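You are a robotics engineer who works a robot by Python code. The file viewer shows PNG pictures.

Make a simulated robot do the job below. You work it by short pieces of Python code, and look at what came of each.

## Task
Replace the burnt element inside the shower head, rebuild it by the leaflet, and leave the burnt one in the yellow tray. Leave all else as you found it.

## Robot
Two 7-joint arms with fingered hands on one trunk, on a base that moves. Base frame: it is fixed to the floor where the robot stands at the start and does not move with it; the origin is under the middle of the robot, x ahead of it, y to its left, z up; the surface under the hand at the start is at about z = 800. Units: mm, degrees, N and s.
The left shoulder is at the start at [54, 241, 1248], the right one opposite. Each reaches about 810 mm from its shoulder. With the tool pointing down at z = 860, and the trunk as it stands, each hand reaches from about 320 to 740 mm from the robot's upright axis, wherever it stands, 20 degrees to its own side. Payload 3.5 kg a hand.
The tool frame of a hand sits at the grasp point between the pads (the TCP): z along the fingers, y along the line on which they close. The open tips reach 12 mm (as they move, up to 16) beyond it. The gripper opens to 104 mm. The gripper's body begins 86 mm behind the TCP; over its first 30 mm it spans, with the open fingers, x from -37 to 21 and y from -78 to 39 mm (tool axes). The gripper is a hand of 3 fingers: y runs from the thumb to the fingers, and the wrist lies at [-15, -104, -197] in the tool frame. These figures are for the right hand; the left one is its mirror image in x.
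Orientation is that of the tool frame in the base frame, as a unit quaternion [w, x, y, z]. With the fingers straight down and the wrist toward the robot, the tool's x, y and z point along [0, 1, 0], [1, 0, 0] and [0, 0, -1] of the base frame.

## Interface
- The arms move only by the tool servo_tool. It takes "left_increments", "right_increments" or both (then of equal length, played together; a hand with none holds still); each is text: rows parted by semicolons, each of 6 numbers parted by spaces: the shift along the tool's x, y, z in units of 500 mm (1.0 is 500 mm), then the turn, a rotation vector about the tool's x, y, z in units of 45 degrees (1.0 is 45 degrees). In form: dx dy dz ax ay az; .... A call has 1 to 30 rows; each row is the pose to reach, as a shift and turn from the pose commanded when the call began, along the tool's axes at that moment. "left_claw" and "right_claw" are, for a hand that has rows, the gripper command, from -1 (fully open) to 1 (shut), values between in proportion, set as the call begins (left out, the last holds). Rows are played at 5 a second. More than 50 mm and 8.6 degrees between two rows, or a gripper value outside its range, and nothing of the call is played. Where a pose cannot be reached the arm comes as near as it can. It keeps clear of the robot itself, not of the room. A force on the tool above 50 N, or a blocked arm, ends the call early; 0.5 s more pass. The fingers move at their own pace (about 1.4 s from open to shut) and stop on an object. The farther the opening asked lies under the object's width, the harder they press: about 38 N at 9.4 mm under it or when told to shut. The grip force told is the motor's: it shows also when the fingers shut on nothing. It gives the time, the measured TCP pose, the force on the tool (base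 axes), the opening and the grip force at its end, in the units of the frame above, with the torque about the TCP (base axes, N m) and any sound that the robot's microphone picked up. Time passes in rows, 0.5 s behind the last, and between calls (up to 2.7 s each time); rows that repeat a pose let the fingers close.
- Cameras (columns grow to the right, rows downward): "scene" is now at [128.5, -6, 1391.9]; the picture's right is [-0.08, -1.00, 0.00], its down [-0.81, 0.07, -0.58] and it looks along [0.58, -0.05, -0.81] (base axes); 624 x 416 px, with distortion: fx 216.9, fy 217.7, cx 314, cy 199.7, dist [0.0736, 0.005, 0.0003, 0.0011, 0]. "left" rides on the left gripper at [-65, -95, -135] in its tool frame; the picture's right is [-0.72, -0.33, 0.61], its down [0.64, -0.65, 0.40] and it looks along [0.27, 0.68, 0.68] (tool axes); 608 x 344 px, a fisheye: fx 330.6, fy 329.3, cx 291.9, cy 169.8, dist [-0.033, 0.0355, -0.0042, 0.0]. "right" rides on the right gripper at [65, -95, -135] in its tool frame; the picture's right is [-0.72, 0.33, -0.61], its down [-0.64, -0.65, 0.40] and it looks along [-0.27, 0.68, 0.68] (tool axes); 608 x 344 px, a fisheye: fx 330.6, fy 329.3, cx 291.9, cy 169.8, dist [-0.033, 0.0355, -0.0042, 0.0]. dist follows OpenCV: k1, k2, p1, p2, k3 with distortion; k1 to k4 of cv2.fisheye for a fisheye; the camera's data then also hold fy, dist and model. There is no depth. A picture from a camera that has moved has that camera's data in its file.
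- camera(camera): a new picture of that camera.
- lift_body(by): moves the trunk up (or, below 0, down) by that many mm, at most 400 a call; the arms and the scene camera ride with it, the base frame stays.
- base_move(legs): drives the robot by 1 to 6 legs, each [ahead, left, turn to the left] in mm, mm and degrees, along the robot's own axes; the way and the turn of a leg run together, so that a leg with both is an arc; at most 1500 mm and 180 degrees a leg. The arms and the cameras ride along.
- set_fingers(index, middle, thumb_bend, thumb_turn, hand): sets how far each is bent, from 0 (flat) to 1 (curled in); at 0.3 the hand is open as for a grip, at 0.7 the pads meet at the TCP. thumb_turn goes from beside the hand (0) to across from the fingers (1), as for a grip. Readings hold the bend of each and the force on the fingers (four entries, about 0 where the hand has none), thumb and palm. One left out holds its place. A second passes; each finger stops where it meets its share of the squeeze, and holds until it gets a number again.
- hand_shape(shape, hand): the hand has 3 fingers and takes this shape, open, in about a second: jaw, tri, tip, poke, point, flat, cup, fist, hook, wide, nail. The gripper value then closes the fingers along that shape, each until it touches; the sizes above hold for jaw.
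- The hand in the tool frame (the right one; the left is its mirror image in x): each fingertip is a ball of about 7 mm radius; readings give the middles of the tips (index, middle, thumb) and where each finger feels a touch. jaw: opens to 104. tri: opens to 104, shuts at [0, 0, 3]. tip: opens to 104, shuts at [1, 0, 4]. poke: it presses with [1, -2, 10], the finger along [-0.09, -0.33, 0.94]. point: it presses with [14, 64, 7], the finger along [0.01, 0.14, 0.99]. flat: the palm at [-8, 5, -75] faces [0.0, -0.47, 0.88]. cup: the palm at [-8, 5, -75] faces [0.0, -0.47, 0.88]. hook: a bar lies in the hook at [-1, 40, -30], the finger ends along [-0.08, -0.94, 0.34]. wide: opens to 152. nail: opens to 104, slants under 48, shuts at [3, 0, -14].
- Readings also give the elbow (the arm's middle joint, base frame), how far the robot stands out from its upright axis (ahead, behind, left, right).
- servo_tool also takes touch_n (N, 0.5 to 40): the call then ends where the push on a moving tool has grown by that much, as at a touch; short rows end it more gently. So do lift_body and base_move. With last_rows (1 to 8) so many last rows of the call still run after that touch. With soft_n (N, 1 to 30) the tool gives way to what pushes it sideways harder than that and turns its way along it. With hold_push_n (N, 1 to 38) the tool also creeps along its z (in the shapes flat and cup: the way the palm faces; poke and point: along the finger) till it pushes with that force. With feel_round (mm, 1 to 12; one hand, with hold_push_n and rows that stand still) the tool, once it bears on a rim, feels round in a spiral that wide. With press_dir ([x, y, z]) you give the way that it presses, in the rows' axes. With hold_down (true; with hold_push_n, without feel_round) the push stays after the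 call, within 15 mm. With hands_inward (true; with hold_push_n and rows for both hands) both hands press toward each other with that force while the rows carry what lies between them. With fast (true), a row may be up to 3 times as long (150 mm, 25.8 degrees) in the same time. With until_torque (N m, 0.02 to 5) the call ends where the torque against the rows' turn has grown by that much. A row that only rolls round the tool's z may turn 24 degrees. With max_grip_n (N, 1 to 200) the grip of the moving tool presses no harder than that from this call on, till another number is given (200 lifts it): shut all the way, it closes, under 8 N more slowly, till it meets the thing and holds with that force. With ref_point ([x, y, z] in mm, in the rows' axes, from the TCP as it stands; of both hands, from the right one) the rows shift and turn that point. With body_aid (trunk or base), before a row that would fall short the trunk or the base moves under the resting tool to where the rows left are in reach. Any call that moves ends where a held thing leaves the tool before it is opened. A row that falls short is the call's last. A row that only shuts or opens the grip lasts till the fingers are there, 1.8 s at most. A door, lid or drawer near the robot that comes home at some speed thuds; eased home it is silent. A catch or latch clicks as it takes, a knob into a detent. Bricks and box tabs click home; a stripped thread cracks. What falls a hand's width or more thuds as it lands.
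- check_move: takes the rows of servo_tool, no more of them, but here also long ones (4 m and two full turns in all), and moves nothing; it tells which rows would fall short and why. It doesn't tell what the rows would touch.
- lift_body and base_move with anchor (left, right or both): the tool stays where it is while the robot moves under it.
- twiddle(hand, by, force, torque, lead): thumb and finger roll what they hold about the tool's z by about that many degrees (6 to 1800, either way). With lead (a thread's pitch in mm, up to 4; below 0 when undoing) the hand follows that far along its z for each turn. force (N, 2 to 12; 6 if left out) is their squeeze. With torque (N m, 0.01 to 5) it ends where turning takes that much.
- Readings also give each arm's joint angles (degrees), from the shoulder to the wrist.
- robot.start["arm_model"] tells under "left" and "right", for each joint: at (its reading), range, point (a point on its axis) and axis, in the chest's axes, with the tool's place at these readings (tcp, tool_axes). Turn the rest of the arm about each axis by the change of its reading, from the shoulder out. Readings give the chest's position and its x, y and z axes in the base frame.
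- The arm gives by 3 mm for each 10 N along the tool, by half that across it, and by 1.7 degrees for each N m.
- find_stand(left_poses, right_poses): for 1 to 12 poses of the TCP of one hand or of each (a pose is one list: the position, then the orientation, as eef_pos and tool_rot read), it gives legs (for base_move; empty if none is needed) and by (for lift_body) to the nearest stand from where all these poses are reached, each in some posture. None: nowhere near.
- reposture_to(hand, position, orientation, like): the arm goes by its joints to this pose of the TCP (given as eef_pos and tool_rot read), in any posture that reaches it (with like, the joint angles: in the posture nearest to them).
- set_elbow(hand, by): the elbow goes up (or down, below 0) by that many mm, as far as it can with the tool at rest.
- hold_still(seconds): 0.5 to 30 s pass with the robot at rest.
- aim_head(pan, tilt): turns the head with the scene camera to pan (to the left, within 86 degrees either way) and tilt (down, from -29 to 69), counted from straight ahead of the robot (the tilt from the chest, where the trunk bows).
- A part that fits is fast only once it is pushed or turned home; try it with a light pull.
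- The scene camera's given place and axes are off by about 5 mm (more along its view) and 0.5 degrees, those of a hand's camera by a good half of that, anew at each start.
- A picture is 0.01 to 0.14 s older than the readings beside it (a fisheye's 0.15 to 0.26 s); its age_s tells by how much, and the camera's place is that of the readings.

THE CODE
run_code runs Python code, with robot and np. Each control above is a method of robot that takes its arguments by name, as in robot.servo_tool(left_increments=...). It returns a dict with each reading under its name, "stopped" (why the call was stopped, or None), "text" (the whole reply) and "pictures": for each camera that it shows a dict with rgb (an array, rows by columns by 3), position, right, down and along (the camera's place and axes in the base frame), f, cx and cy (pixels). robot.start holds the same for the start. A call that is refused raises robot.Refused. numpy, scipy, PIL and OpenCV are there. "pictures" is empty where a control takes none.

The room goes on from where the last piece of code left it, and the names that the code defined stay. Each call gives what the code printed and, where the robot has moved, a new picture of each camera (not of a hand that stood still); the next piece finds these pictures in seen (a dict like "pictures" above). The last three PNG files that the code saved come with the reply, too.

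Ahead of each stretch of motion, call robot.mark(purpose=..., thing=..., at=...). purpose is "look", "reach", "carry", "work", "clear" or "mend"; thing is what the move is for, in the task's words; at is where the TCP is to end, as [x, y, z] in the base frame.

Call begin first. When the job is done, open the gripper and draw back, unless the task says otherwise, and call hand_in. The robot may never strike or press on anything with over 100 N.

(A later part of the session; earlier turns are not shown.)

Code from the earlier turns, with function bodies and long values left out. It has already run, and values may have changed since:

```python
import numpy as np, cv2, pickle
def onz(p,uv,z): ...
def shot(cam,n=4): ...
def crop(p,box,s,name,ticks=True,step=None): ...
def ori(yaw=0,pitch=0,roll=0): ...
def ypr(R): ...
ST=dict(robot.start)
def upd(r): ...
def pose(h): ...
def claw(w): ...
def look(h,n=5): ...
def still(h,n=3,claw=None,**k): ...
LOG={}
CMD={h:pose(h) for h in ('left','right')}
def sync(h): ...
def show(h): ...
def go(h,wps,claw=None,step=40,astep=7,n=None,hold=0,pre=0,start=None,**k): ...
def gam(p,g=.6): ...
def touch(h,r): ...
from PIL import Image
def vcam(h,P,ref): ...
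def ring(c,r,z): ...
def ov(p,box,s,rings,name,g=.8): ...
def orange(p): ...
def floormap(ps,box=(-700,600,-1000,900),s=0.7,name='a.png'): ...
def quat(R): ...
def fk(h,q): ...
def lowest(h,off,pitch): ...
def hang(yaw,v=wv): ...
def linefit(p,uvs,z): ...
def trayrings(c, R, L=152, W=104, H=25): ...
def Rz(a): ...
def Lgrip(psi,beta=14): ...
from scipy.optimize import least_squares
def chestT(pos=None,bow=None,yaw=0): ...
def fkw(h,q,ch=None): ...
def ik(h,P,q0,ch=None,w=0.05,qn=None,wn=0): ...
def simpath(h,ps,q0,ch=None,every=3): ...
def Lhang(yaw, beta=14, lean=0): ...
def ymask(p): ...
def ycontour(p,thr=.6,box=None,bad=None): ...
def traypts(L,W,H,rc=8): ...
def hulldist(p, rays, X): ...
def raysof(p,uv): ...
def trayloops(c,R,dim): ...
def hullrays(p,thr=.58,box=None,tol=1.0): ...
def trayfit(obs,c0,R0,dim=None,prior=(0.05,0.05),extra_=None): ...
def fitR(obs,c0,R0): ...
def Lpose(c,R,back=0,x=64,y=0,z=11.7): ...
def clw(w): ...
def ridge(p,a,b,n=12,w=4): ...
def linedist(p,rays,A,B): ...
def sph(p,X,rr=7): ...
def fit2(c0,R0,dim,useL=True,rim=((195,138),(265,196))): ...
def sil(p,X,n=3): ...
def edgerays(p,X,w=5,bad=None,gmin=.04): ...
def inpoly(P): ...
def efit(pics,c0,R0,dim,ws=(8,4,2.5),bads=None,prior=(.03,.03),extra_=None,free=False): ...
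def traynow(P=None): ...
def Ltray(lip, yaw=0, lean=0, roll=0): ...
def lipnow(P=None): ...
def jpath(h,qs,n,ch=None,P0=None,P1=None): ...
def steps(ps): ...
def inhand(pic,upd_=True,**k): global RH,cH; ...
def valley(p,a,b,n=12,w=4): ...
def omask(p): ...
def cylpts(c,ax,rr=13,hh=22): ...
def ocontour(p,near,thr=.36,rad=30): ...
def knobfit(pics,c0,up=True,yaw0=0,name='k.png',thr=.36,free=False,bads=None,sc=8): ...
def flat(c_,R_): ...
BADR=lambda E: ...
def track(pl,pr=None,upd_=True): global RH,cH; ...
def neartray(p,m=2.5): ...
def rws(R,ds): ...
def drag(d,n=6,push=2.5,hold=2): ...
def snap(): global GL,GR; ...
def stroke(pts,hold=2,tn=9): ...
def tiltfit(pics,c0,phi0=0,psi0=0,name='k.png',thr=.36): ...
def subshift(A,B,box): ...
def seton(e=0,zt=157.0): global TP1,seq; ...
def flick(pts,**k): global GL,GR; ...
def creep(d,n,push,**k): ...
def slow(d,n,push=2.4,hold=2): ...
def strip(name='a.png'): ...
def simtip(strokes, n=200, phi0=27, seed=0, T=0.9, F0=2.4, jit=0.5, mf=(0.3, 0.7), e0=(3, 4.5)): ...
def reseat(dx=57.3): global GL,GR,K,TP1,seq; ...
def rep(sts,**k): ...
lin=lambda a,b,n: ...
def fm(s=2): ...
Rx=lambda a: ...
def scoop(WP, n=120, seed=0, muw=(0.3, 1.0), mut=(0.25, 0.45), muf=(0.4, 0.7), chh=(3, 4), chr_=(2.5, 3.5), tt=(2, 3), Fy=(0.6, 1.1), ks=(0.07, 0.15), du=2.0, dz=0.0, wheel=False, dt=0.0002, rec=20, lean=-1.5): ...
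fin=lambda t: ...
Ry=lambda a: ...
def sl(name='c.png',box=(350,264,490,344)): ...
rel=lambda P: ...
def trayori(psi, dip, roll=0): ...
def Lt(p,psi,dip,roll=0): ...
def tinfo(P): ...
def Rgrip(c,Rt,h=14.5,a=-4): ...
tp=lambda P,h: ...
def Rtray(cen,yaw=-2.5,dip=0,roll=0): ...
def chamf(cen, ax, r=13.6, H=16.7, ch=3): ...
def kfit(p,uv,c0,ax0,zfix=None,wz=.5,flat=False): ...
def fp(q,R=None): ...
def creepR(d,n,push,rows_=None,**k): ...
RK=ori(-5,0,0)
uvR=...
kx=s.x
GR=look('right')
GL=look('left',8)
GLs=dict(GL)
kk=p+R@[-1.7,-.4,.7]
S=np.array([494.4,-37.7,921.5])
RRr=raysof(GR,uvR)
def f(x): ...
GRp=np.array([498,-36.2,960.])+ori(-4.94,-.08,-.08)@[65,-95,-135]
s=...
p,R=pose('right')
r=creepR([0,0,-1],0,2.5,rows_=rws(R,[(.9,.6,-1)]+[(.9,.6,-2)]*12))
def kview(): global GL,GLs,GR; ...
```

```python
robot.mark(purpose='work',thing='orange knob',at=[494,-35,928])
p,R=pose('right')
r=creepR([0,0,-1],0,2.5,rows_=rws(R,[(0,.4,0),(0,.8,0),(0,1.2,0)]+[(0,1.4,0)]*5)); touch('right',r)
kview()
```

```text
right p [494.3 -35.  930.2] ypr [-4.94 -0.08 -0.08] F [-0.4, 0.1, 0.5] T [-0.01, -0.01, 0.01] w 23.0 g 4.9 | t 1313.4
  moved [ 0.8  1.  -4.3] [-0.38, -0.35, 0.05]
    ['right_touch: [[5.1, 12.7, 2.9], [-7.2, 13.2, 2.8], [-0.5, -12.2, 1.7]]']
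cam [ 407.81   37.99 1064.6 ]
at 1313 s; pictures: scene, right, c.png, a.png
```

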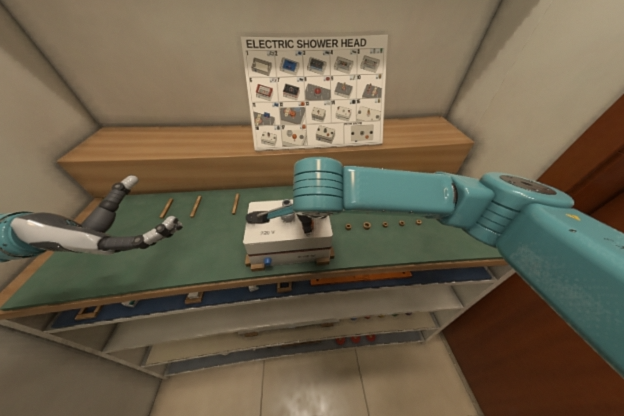

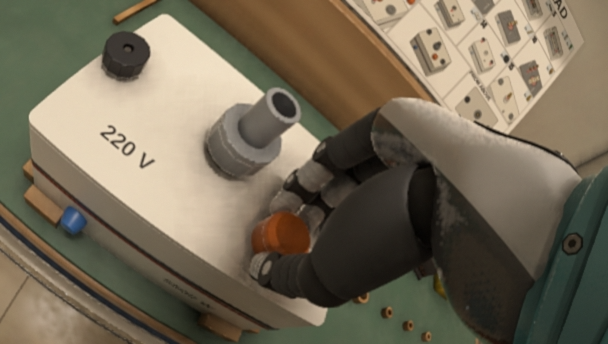

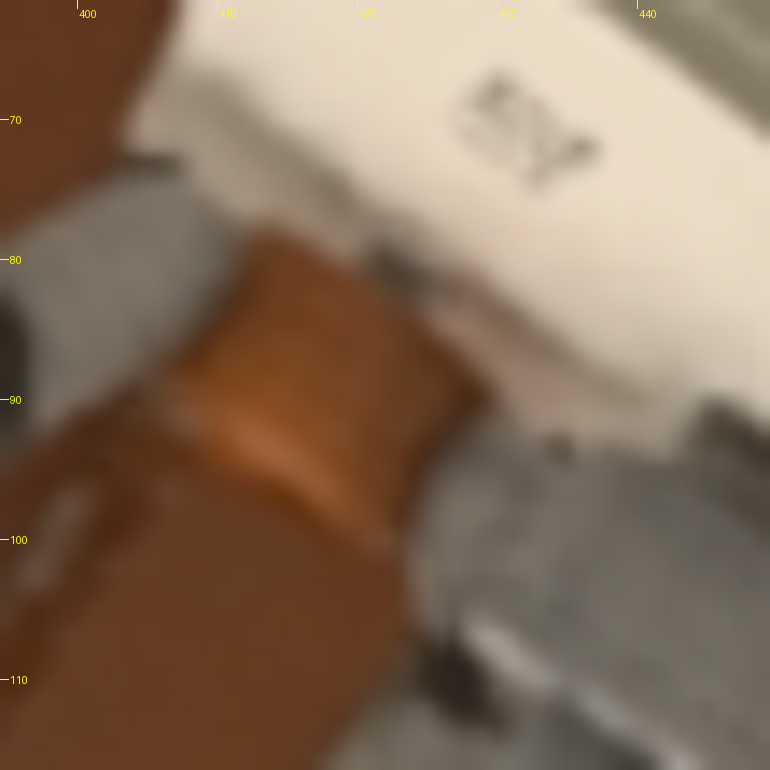

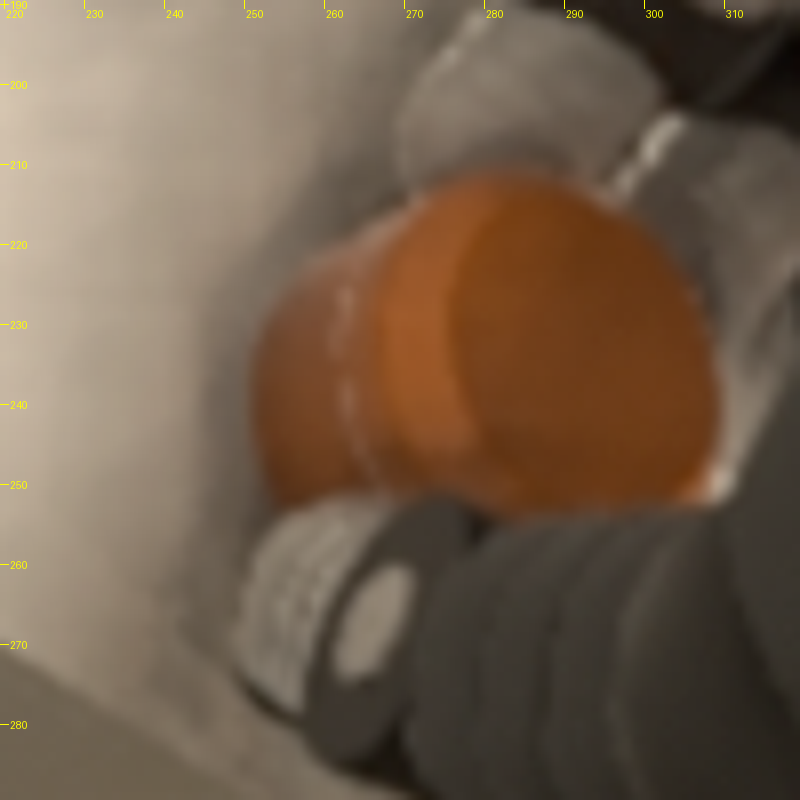

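```python
r=creepR([0,0,-1],7,2.5); touch('right',r); print(r.get('heard'))
kview()
```

```text
right p [491.8 -34.9 927.9] ypr [-4.94 -0.08 -0.08] F [0.9, -0.1, 1.9] T [-0.01, -0.01, 0.02] w 23.3 g 6.5 | t 1315.4
  moved [-2.5  0.1 -2.3] [-0.24, -0.36, 1.2]
    ['right_touch: [[4.4, 13.4, 2.4], [-7.4, 13.4, 2.7], [1.4, -12.4, 2.3]]']
None
cam [ 406.61   37.2  1061.49]
at 1315 s; pictures: scene, c.png, a.png
```

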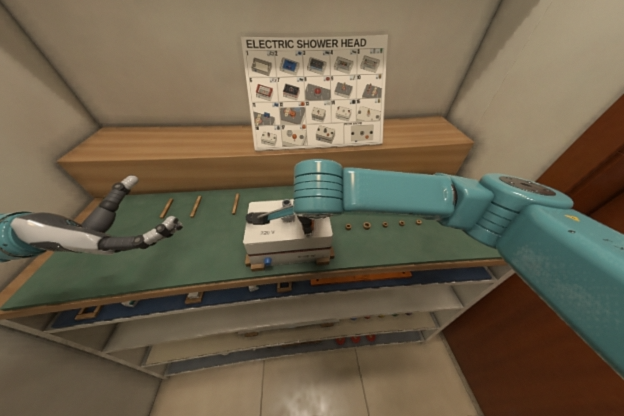

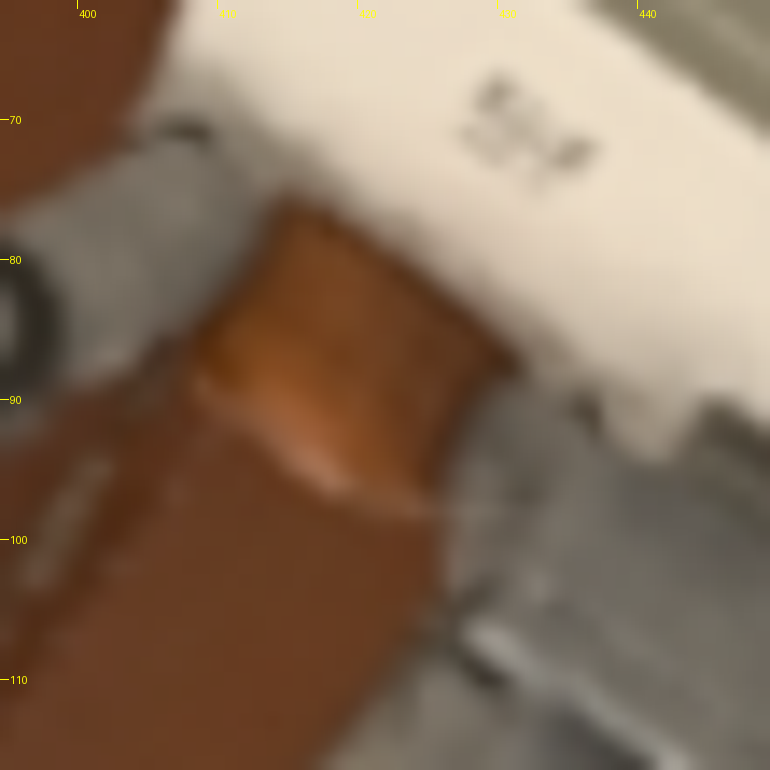

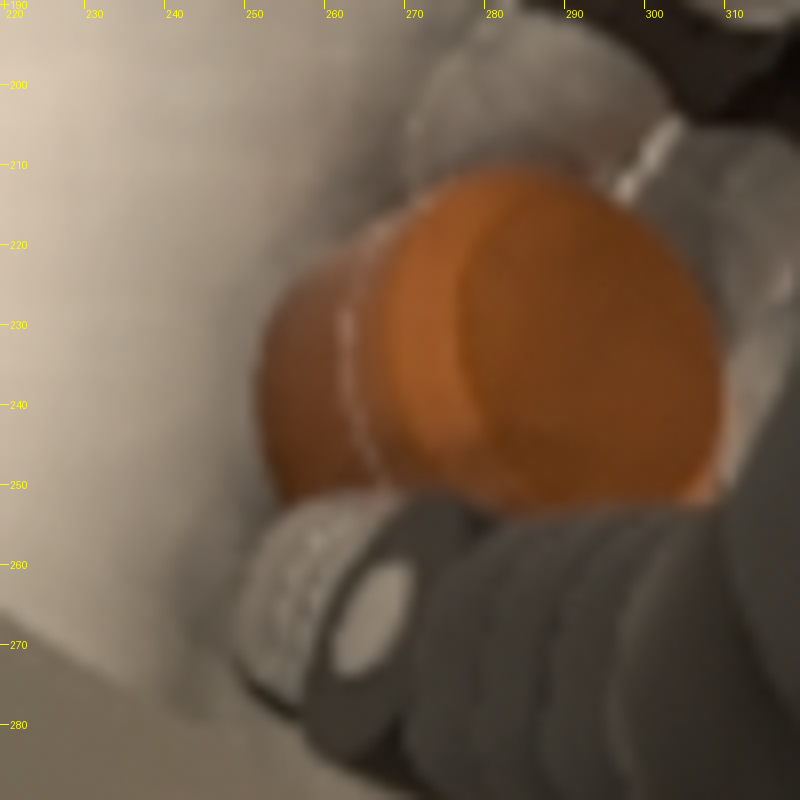

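```python
LOG['knob_set']=(np.array([493.5,-35.0,928.0]),RK)
p,R=CMD['right']
robot.mark(purpose='work',thing='orange knob: press it home',at=[493,-35,945])
r=go('right',[(p+[0,0,26],R)],claw=claw(38),pre=3,step=12,start=CMD['right'])
r=still('right',4,claw=claw(1),max_grip_n=7); print(r['right_fingertips'])
kview()
```

```text
right p [493.6 -33.  952.5] ypr [-4.94 -0.08 -0.08] F [1.4, -0.5, -0.9] T [-0.02, -0.01, -0.01] w 38.6 g 0.1 | t 1317.9
right p [495.  -34.7 950.4] ypr [-4.94 -0.08 -0.08] F [0.1, 0.4, 0.3] T [-0.04, 0.01, 0.04] w 0.1 g 6.8 | t 1320.7
[[5.9, 4.6, 4.6], [-11.1, 2.1, 3.2], [-0.2, -5.3, 1.7]]
cam [ 408.21   36.7  1085.4 ]
at 1321 s; pictures: scene, right, c.png, a.png
```

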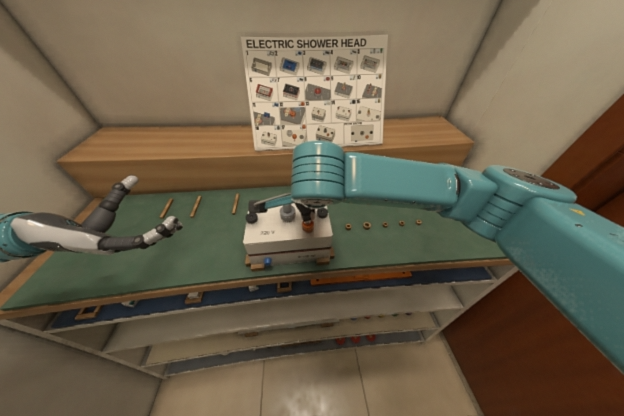

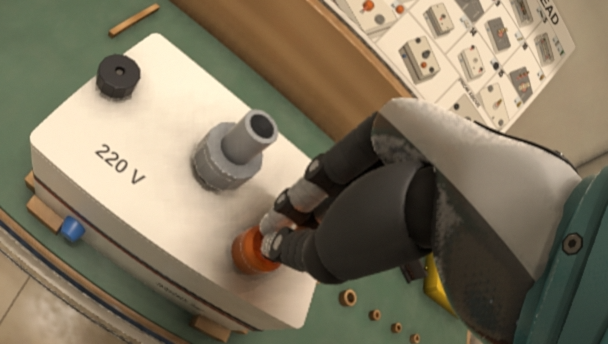

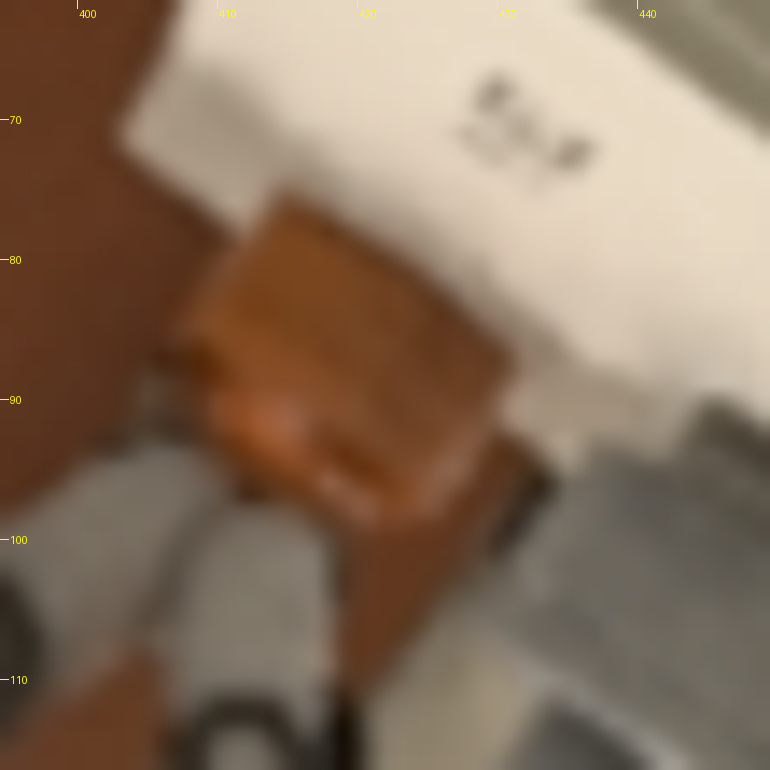

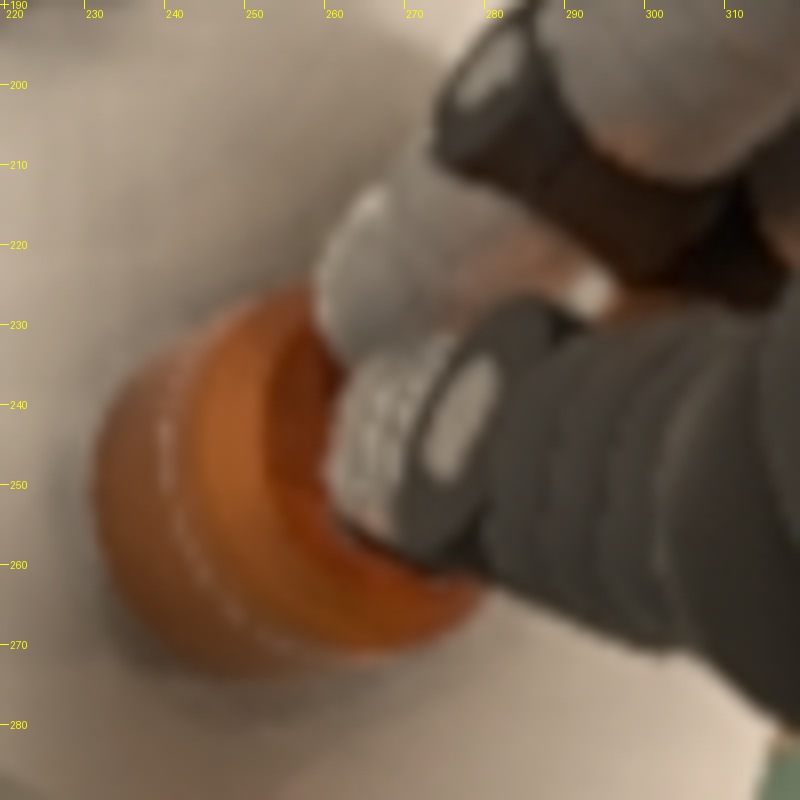

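```python
ST['heard']=None
r=creepR([0,0,-1],9,18); touch('right',r); print('heard',r.get('heard'),r['right_finger forces'],r['right_fingertips'])
kview()
```

```text
right p [494.2 -34.4 946.2] ypr [-4.94  0.31  0.34] F [-1.2, -1.2, 18.0] T [0.04, 0.14, 0.0] w 0.1 g 6.6 | t 1322.7
   >> heard: snap
  moved [-0.8  0.3 -4.2] [-1.46, -0.53, 14.13]
    ['right_touch: [-, -, [1.6, -6.4, 9.5]]']
heard snap [0.0, 0.1, 0.0, 0.0, 18.0, 0.0] [[5.6, 3.6, 4.8], [-11.1, 2.1, 3.2], [-0.2, -5.3, 1.7]]
cam [ 408.12   36.9  1078.92]
at 1323 s; pictures: scene, right, c.png, a.png
```

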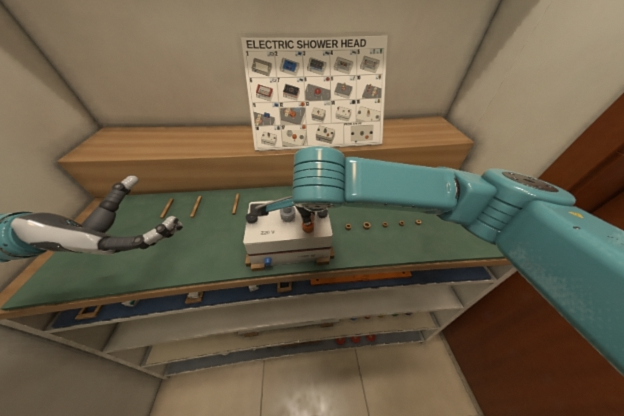

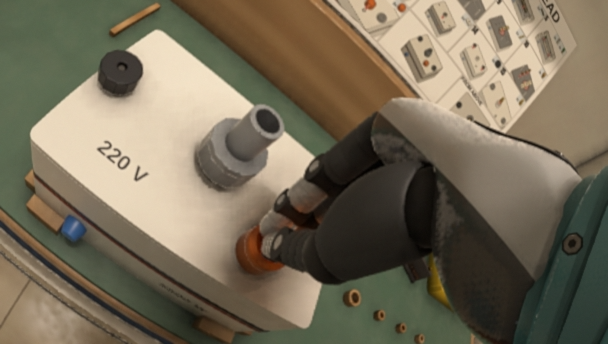

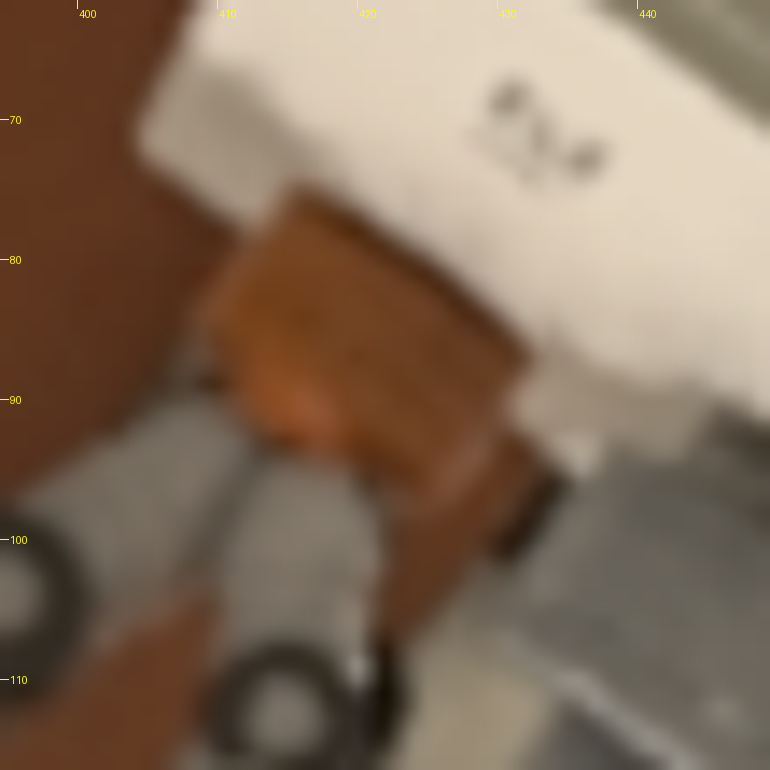

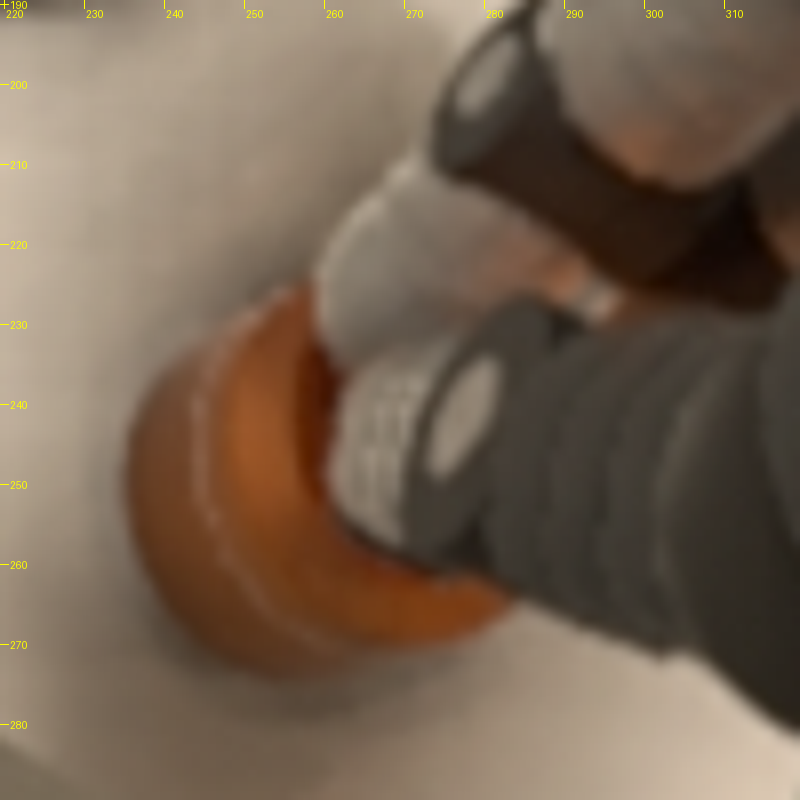

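```python
p,R=pose('right')
r=upd(robot.servo_tool(right_increments=rws(R,[(0,0,6),(0,0,10)]))); sync('right'); show('right')
r=go('right',[(np.array([493.8,-34.7,928.5]),RK)],claw=claw(40),pre=3,step=10,hold=1); touch('right',r); print(r['right_fingertips'])
kview()
```

```text
right p [494.9 -35.  947.7] ypr [-4.94 -0.08 -0.08] F [0.3, -1.1, 0.4] T [0.01, -0.01, 0.0] w 0.1 g 6.6 | t 1323.6
right p [493.7 -33.6 927.7] ypr [-4.94 -0.08 -0.08] F [0.0, -0.9, -0.5] T [0.01, 0.02, -0.02] w 39.2 g 0.0 | t 1325.9
    []
[[5.4, 27.2, 3.4], [-12.0, 26.6, 4.0], [0.3, -28.3, 3.2]]
cam [ 406.81   37.4  1061.89]
at 1326 s; pictures: scene, right, c.png, a.png
```

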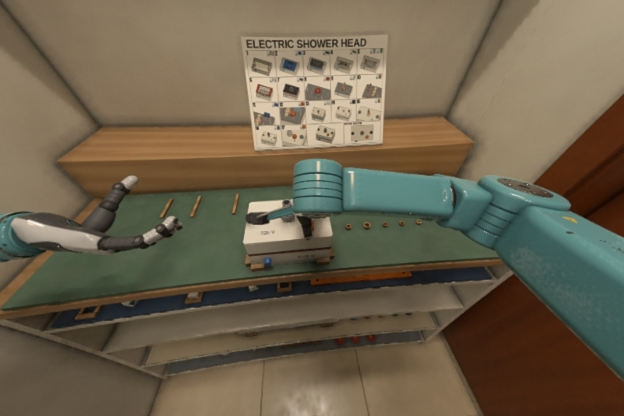

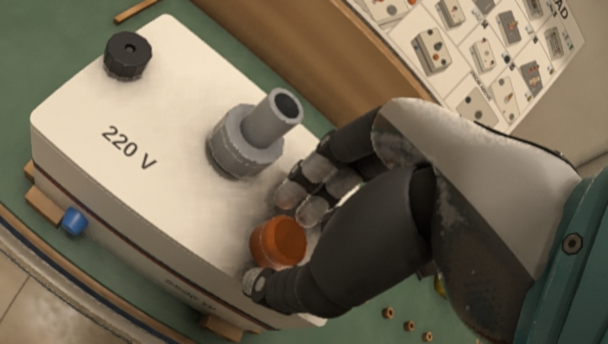

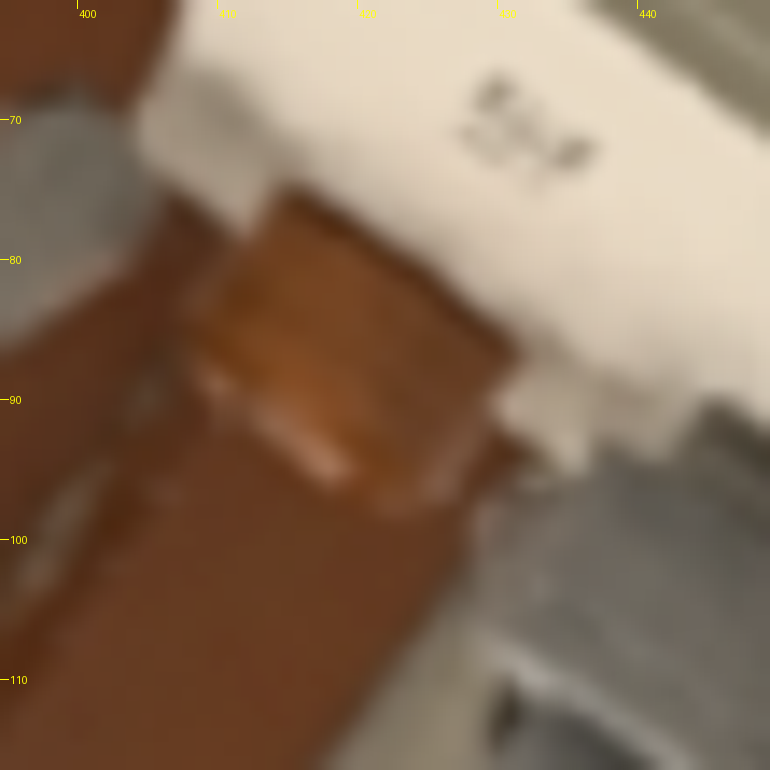

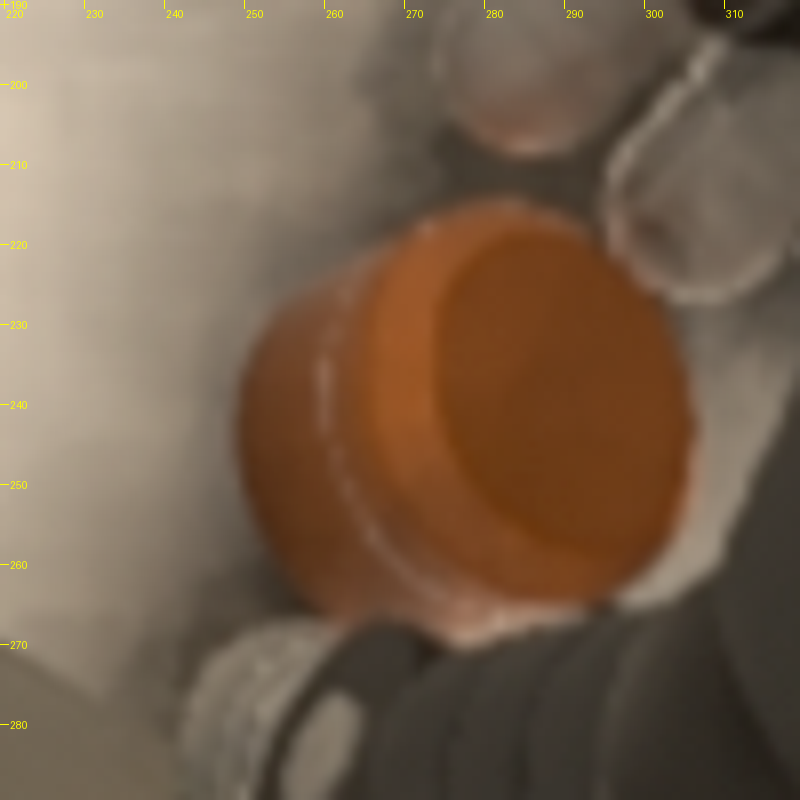

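```python
robot.mark(purpose='work',thing='orange knob: light pull to check it',at=[493,-35,929])
p,R=CMD['right']
r=go('right',[(p+[-1,0,0],R)],claw=claw(14),n=1,hold=5,start=CMD['right'],max_grip_n=6); touch('right',r); print(r.get('right_mean force'))
ST['heard']=None
r=creepR([0,0,1],7,2.5); touch('right',r); print('heard',r.get('heard'))
kview()
```

```text
right p [493.2 -33.7 927.4] ypr [-4.94 -0.08 -0.08] F [2.0, -0.1, 0.1] T [-0.02, 0.0, 0.01] w 22.3 g 5.7 | t 1327.4
    ['right_touch: [[4.4, 13.6, 3.3], [-7.9, 14.3, 3.8], [-0.2, -11.7, 2.1]]']
[1.78, -0.82, 0.44]
right p [493.2 -33.8 927.9] ypr [-4.94 -0.08 -0.08] F [1.7, -0.4, -3.6] T [0.0, 0.0, -0.05] w 22.9 g 5.8 | t 1329.0
  moved [ 0.  -0.1  0.5] [1.65, -0.39, -2.5]
    ['right_touch: [[4.9, 13.9, 2.9], [-8.3, 14.1, 3.9], [0.2, -11.7, 1.3]]']
heard None
cam [ 406.31   37.3  1062.19]
at 1329 s; pictures: scene, right, c.png, a.png
```

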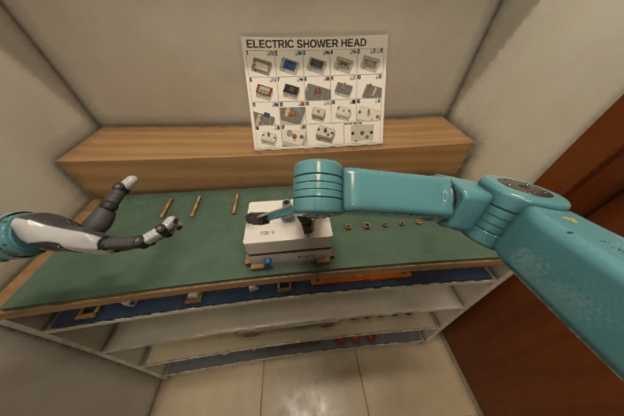

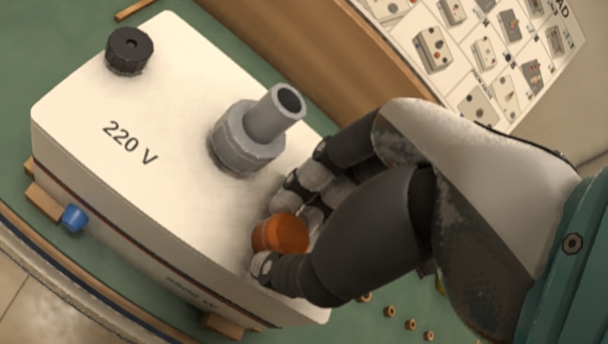

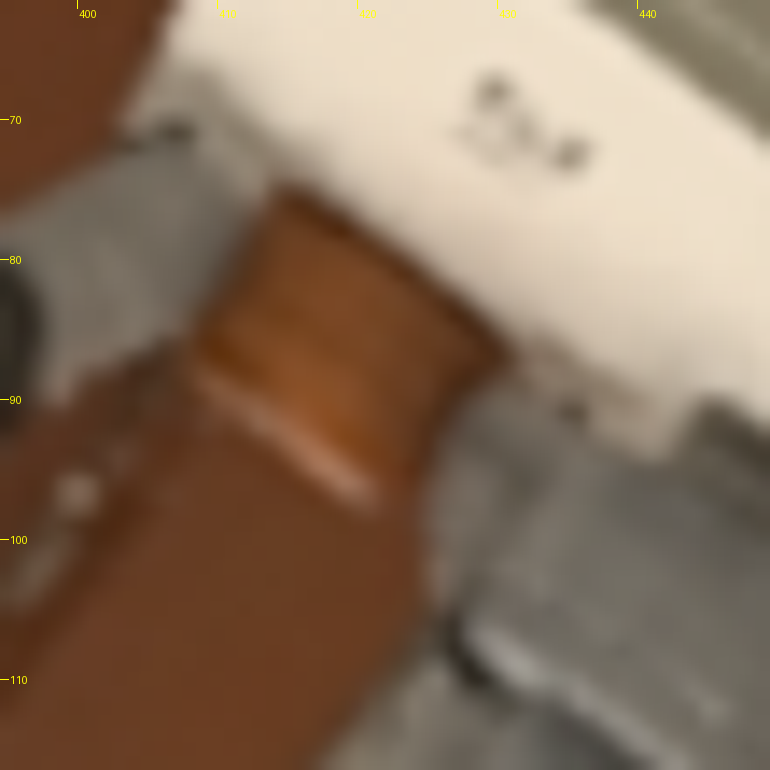

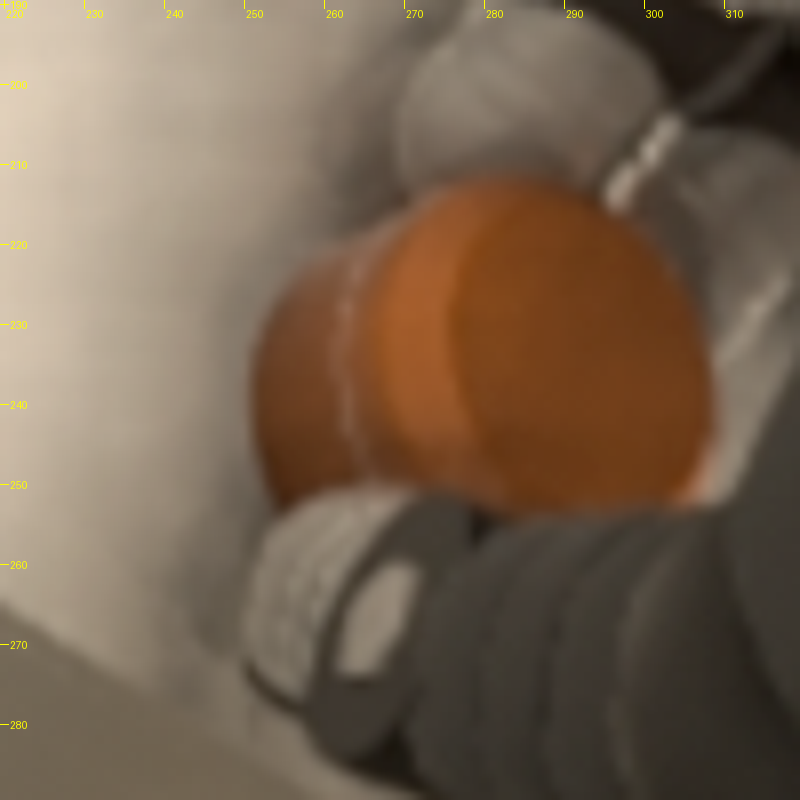

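```python
LOG['knob_done']=ST['clock']; p,R=pose('right')
robot.mark(purpose='clear',thing='orange knob',at=[493,-36,965])
r=go('right',[(p+[0,0,34],R)],claw=claw(36),pre=3,step=16)
PB=LOG['burnt_mat']; print(PB[0],ypr(PB[1]),LOG['burnt_grip2'][0],ypr(LOG['burnt_grip2'][1]))
robot.mark(purpose='reach',thing='burnt element',at=list(np.round(PB[0],1)))
r=go('right',[(np.array([520,-110,972.]),ori(-10,0,0)),(np.array([640,-285,925.]),ori(-28,0,0)),(PB[0]+[0,0,38],PB[1])],claw=claw(30),step=36,hold=2)
GR=look('right'); crop(gam(GR,.7),(150,150,350,344),5,'a.png'); print(r['right_fingertips'])
```

```text
right p [492.2 -35.3 962.5] ypr [-4.94 -0.08 -0.08] F [0.4, -0.4, -0.4] T [0.01, 0.02, -0.01] w 36.2 g 0.1 | t 1331.5
[ 666.3 -311.3  840.4] [-32.1   -0.15   0.21] [ 683.7 -472.1  843. ] [-32.1   -0.04   0.16]
right p [ 662.6 -312.2  878.2] ypr [-32.26  -0.25   0.27] F [-0.1, 0.3, 1.4] T [0.01, -0.01, 0.0] w 31.4 g 0.1 | t 1334.4
[[5.9, 22.7, 4.6], [-11.0, 21.7, 4.7], [0.4, -23.2, 2.8]]
at 1334 s; pictures: scene, right, a.png
```

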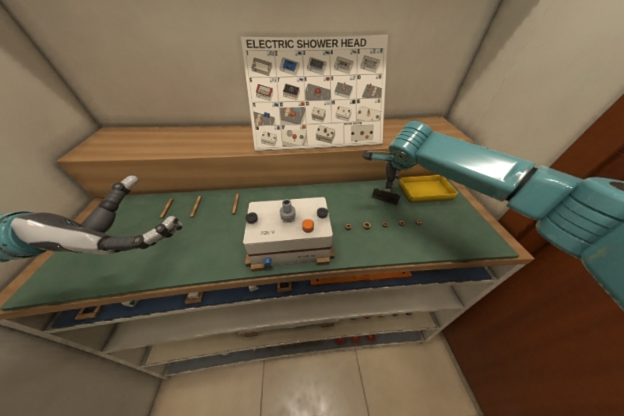

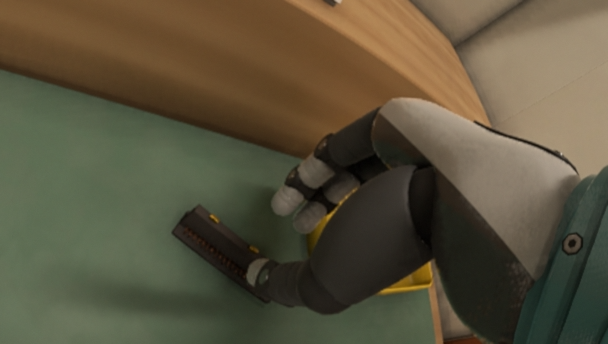

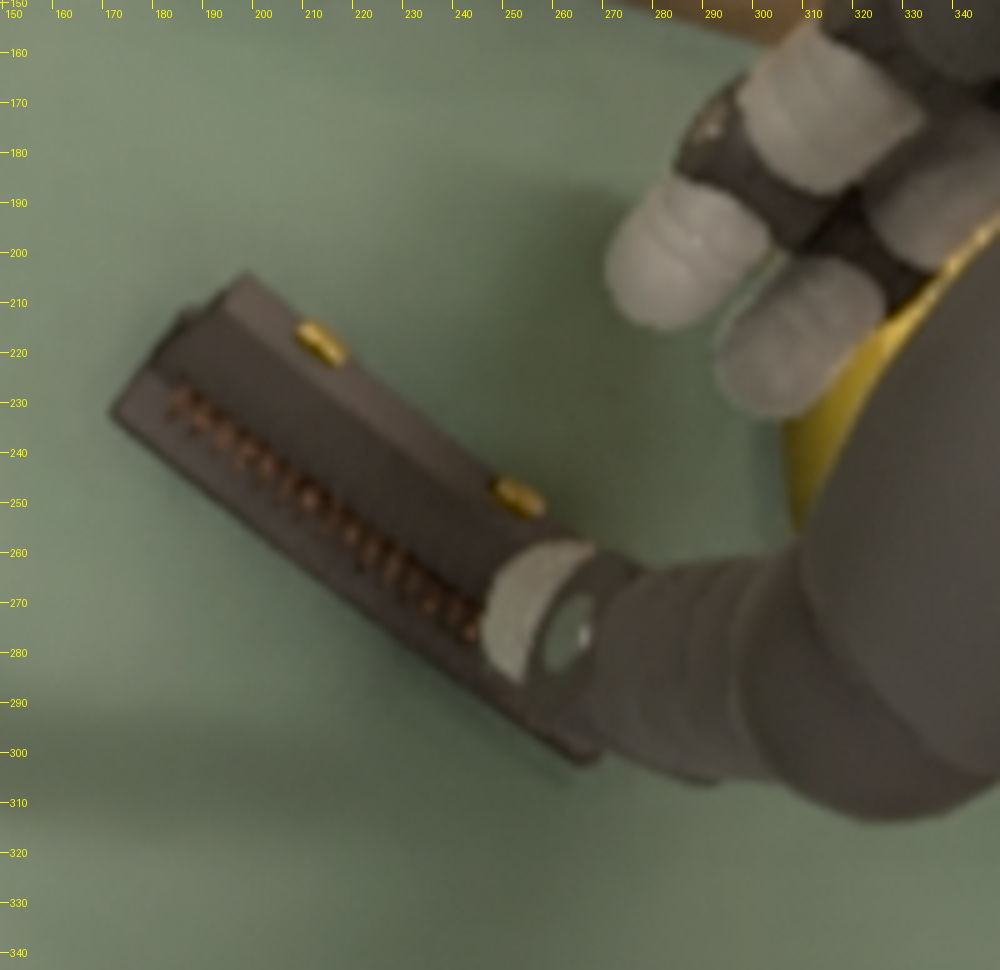

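```python
for z in (840,844,848):
    a,b=onz(GR,(253,248.5),z),onz(GR,(213.5,218),z); print(z,np.round(a,1),np.round(b,1),np.round(PB[1].T@(a-PB[0]),1),np.round(np.degrees(np.arctan2(*(b-a)[[1,0]]))-90,1))
for z in (812,815):
    a,b=onz(GR,(171.5,231.5),z),onz(GR,(266,302.5),z); print(z,np.round(PB[1].T@(a-PB[0]),1),np.round(PB[1].T@(b-PB[0]),1))
print(CMD['right'][0])
```

```text
840 [ 666.7 -318.1  840. ] [ 683.8 -291.3  840. ] [-5.5  4.   0.4] -32.6
844 [ 665.7 -315.6  844. ] [ 682.4 -289.4  844. ] [-3.9  1.7 -3.6] -32.6
848 [ 664.6 -313.   848. ] [ 680.9 -287.5  848. ] [-2.3 -0.5 -7.6] -32.6
812 [39.4 -8.  28.6] [-44.  -10.7  28.3]
815 [39.8 -9.2 25.6] [-42.4 -11.9  25.3]
[ 665.19 -311.57  878.34]
at 1334 s; pictures: none, as the robot has not moved
```

```python
r=go('right',[PB],step=14,hold=1); touch('right',r)
if abs(r['right_contact_force'][2])<2.5:
    r=still('right',5,claw=1,max_grip_n=9); touch('right',r); print(r['right_fingertips'],r['right_finger forces'])
GR=look('right'); crop(gam(GR,.7),(170,140,370,334),5,'a.png')
```

```text
right p [ 668.5 -309.   838.7] ypr [-32.2   -0.03   0.41] F [-1.2, 0.8, -0.3] T [-0.01, -0.01, 0.01] w 31.4 g 0.1 | t 1335.6
    []
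right p [ 668.3 -309.2  838.5] ypr [-32.2   -0.19   0.37] F [0.0, 0.0, 0.6] T [0.0, 0.05, 0.01] w 3.0 g 8.5 | t 1337.8
    ['right_touch: [[4.6, 0.3, 4.1], [-11.3, 1.1, 3.7], [-0.9, -5.0, 3.2]]']
[[4.9, 5.9, 3.8], [-10.8, 7.0, 4.4], [0.0, -10.8, 2.8]] [5.0, 2.5, 0.0, 0.1, 7.4, 0.1]
at 1338 s; pictures: scene, right, a.png
```

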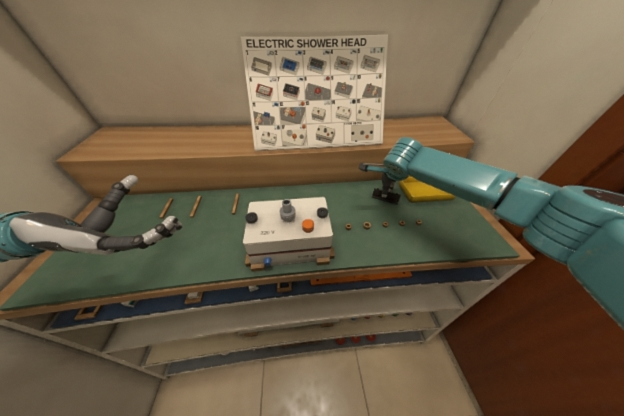

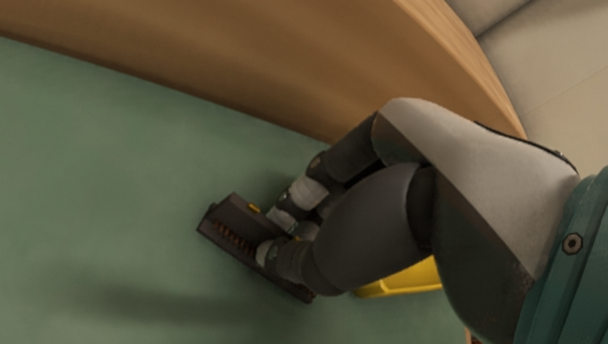

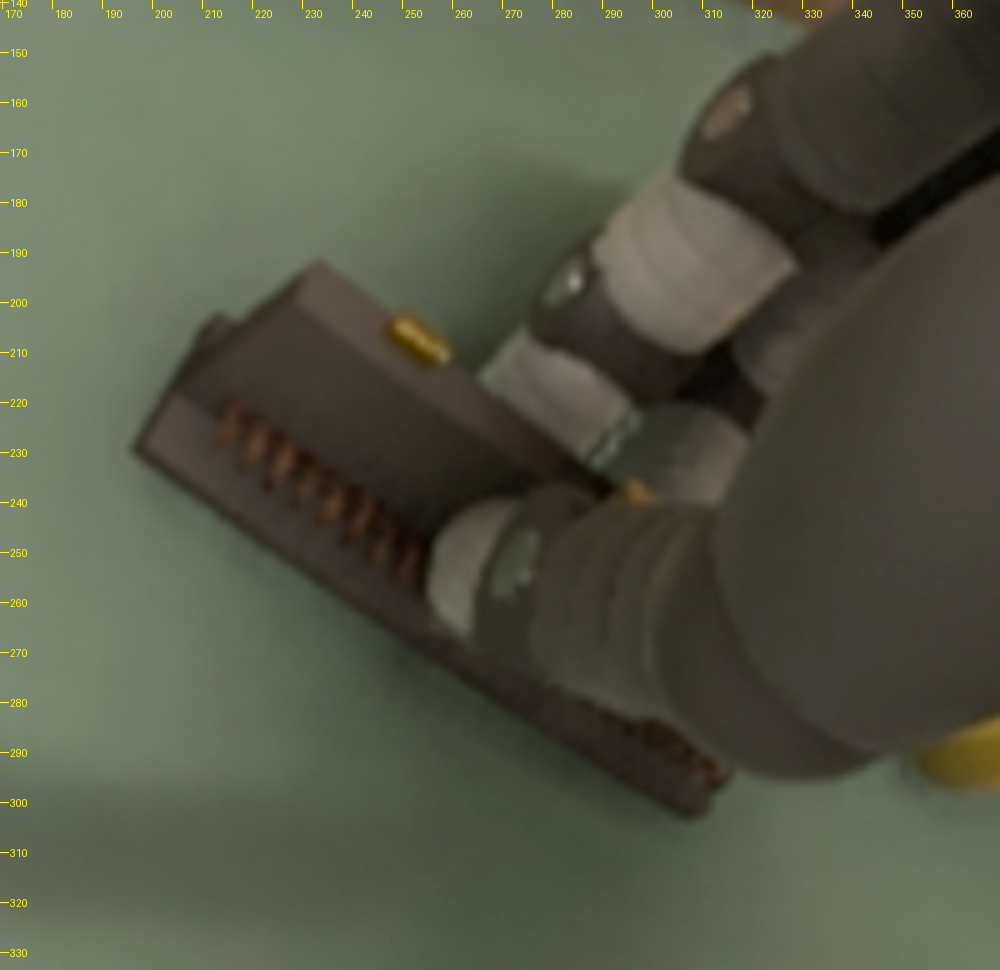

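```python
p,R=pose('right'); RE=ori(-22,0,0)
robot.mark(purpose='carry',thing='burnt element',at=[680,-460,842])
r=go('right',[(p+[0,-3,32],R),(p+[2,-30,48],R),(np.array([679,-445,886.]),RE),(np.array([680,-460,868.]),RE),(np.array([680,-460,849.]),RE)],step=24); touch('right',r)
if not r['stopped']:
    r=go('right',[(np.array([680,-460,837.]),RE)],n=6,touch_n=2.2); print(r['stopped'])
r=upd(robot.hold_still(seconds=.6)); print(r['right_mean force']); touch('right',r)
GR=look('right'); crop(gam(GR,.7),(130,100,370,340),4,'a.png')
```

```text
right p [ 680.6 -458.8  848.3] ypr [-22.27   0.03   0.25] F [-0.6, 0.1, 0.0] T [-0.03, 0.03, -0.01] w 3.3 g 9.2 | t 1340.3
    ['right_touch: [[6.2, 1.2, 3.9], [-12.1, 1.4, 3.2], [0.3, -4.6, 2.7]]']
right p [ 679.5 -461.5  842.3] ypr [-21.76   0.13   0.19] F [-0.1, 0.3, -0.1] T [0.04, -0.01, -0.03] w 3.7 g 8.9 | t 1341.9
   >> stopped in row 6 (right hand): the force on the tool changed by as much as was asked; the commanded pose now lies on the row's line, as far along as the tool got
stopped in row 6 (right hand): the force on the tool changed by as much as was asked; the commanded pose now lies on the row's line, as far along as the tool got
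[-0.34, -0.2, 0.41]
    ['right_touch: [[6.9, 1.4, 4.9], [-11.9, 1.5, 2.3], [0.2, -4.5, 3.2]]']
at 1343 s; pictures: scene, right, a.png
```

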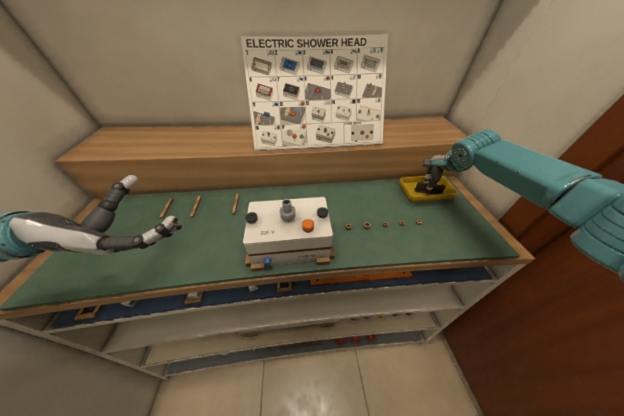

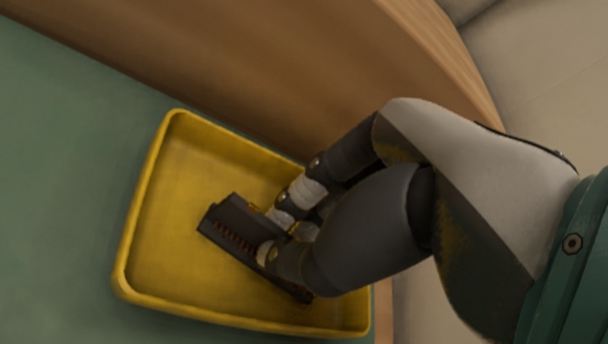

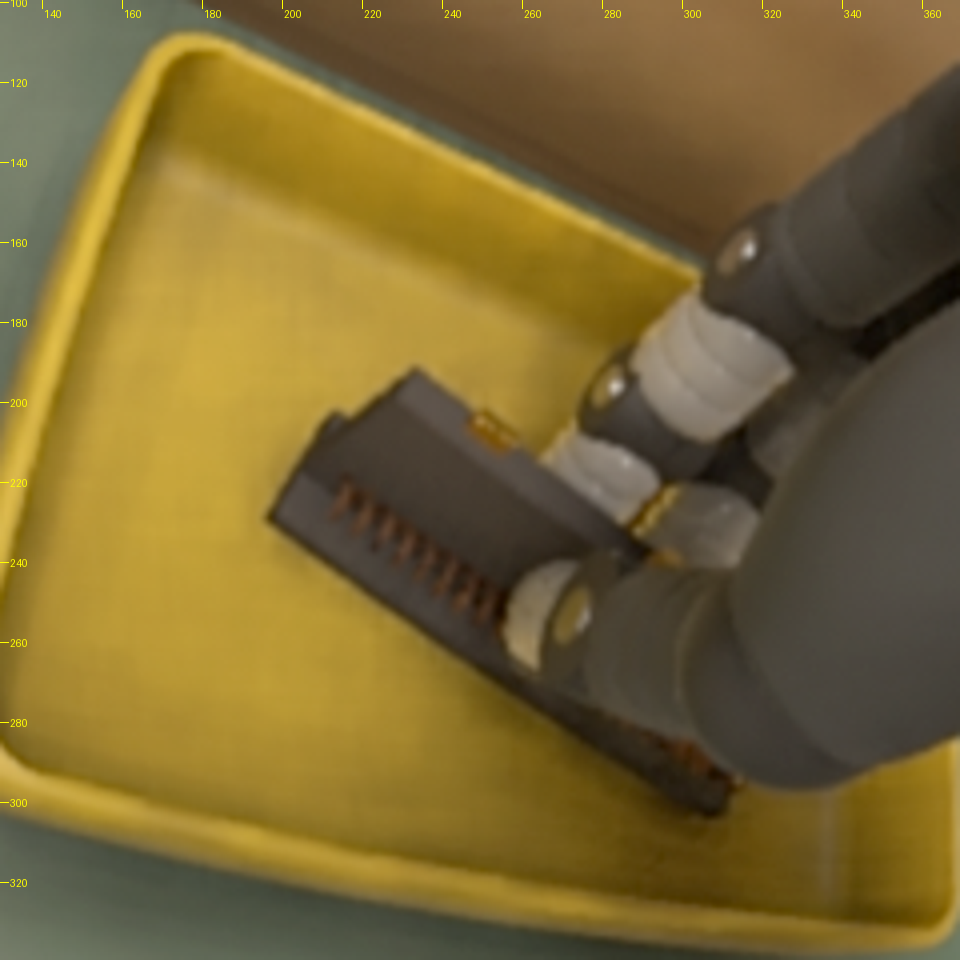

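```python
p,R=CMD['right']
robot.mark(purpose='clear',thing='burnt element',at=[520,-370,990])
r=go('right',[(p+[0,0,30],R),(p+[-25,8,75],R),(np.array([520,-370,990.]),ori(-5,0,0))],claw=claw(32),pre=3,step=30,hold=1)
GR=look('right'); GL=look('left'); GS=shot('scene',8)
crop(gam(GS,.8),(220,160,480,290),5,'a.png')
Image.fromarray(GR['rgb']).resize((1216,688),Image.BICUBIC).save('b.png')
S0=robot.start['pictures']['scene']; print(S0['position'],GS['position'],S0['along'],GS['along'])
crop(gam(dict(S0),.8),(220,160,500,290),4.6,'c.png')
```

```text
right p [ 522.1 -368.4  989.5] ypr [-4.78  0.01 -0.32] F [-0.2, 0.8, 0.2] T [0.0, 0.0, 0.0] w 31.3 g 0.1 | t 1346.6
[ 128.5   -6.  1391.9] [ 173.4   -6.4 1308. ] [ 0.58 -0.05 -0.81] [ 0.71 -0.1  -0.69]
at 1347 s; pictures: scene, right, a.png, b.png, c.png
```

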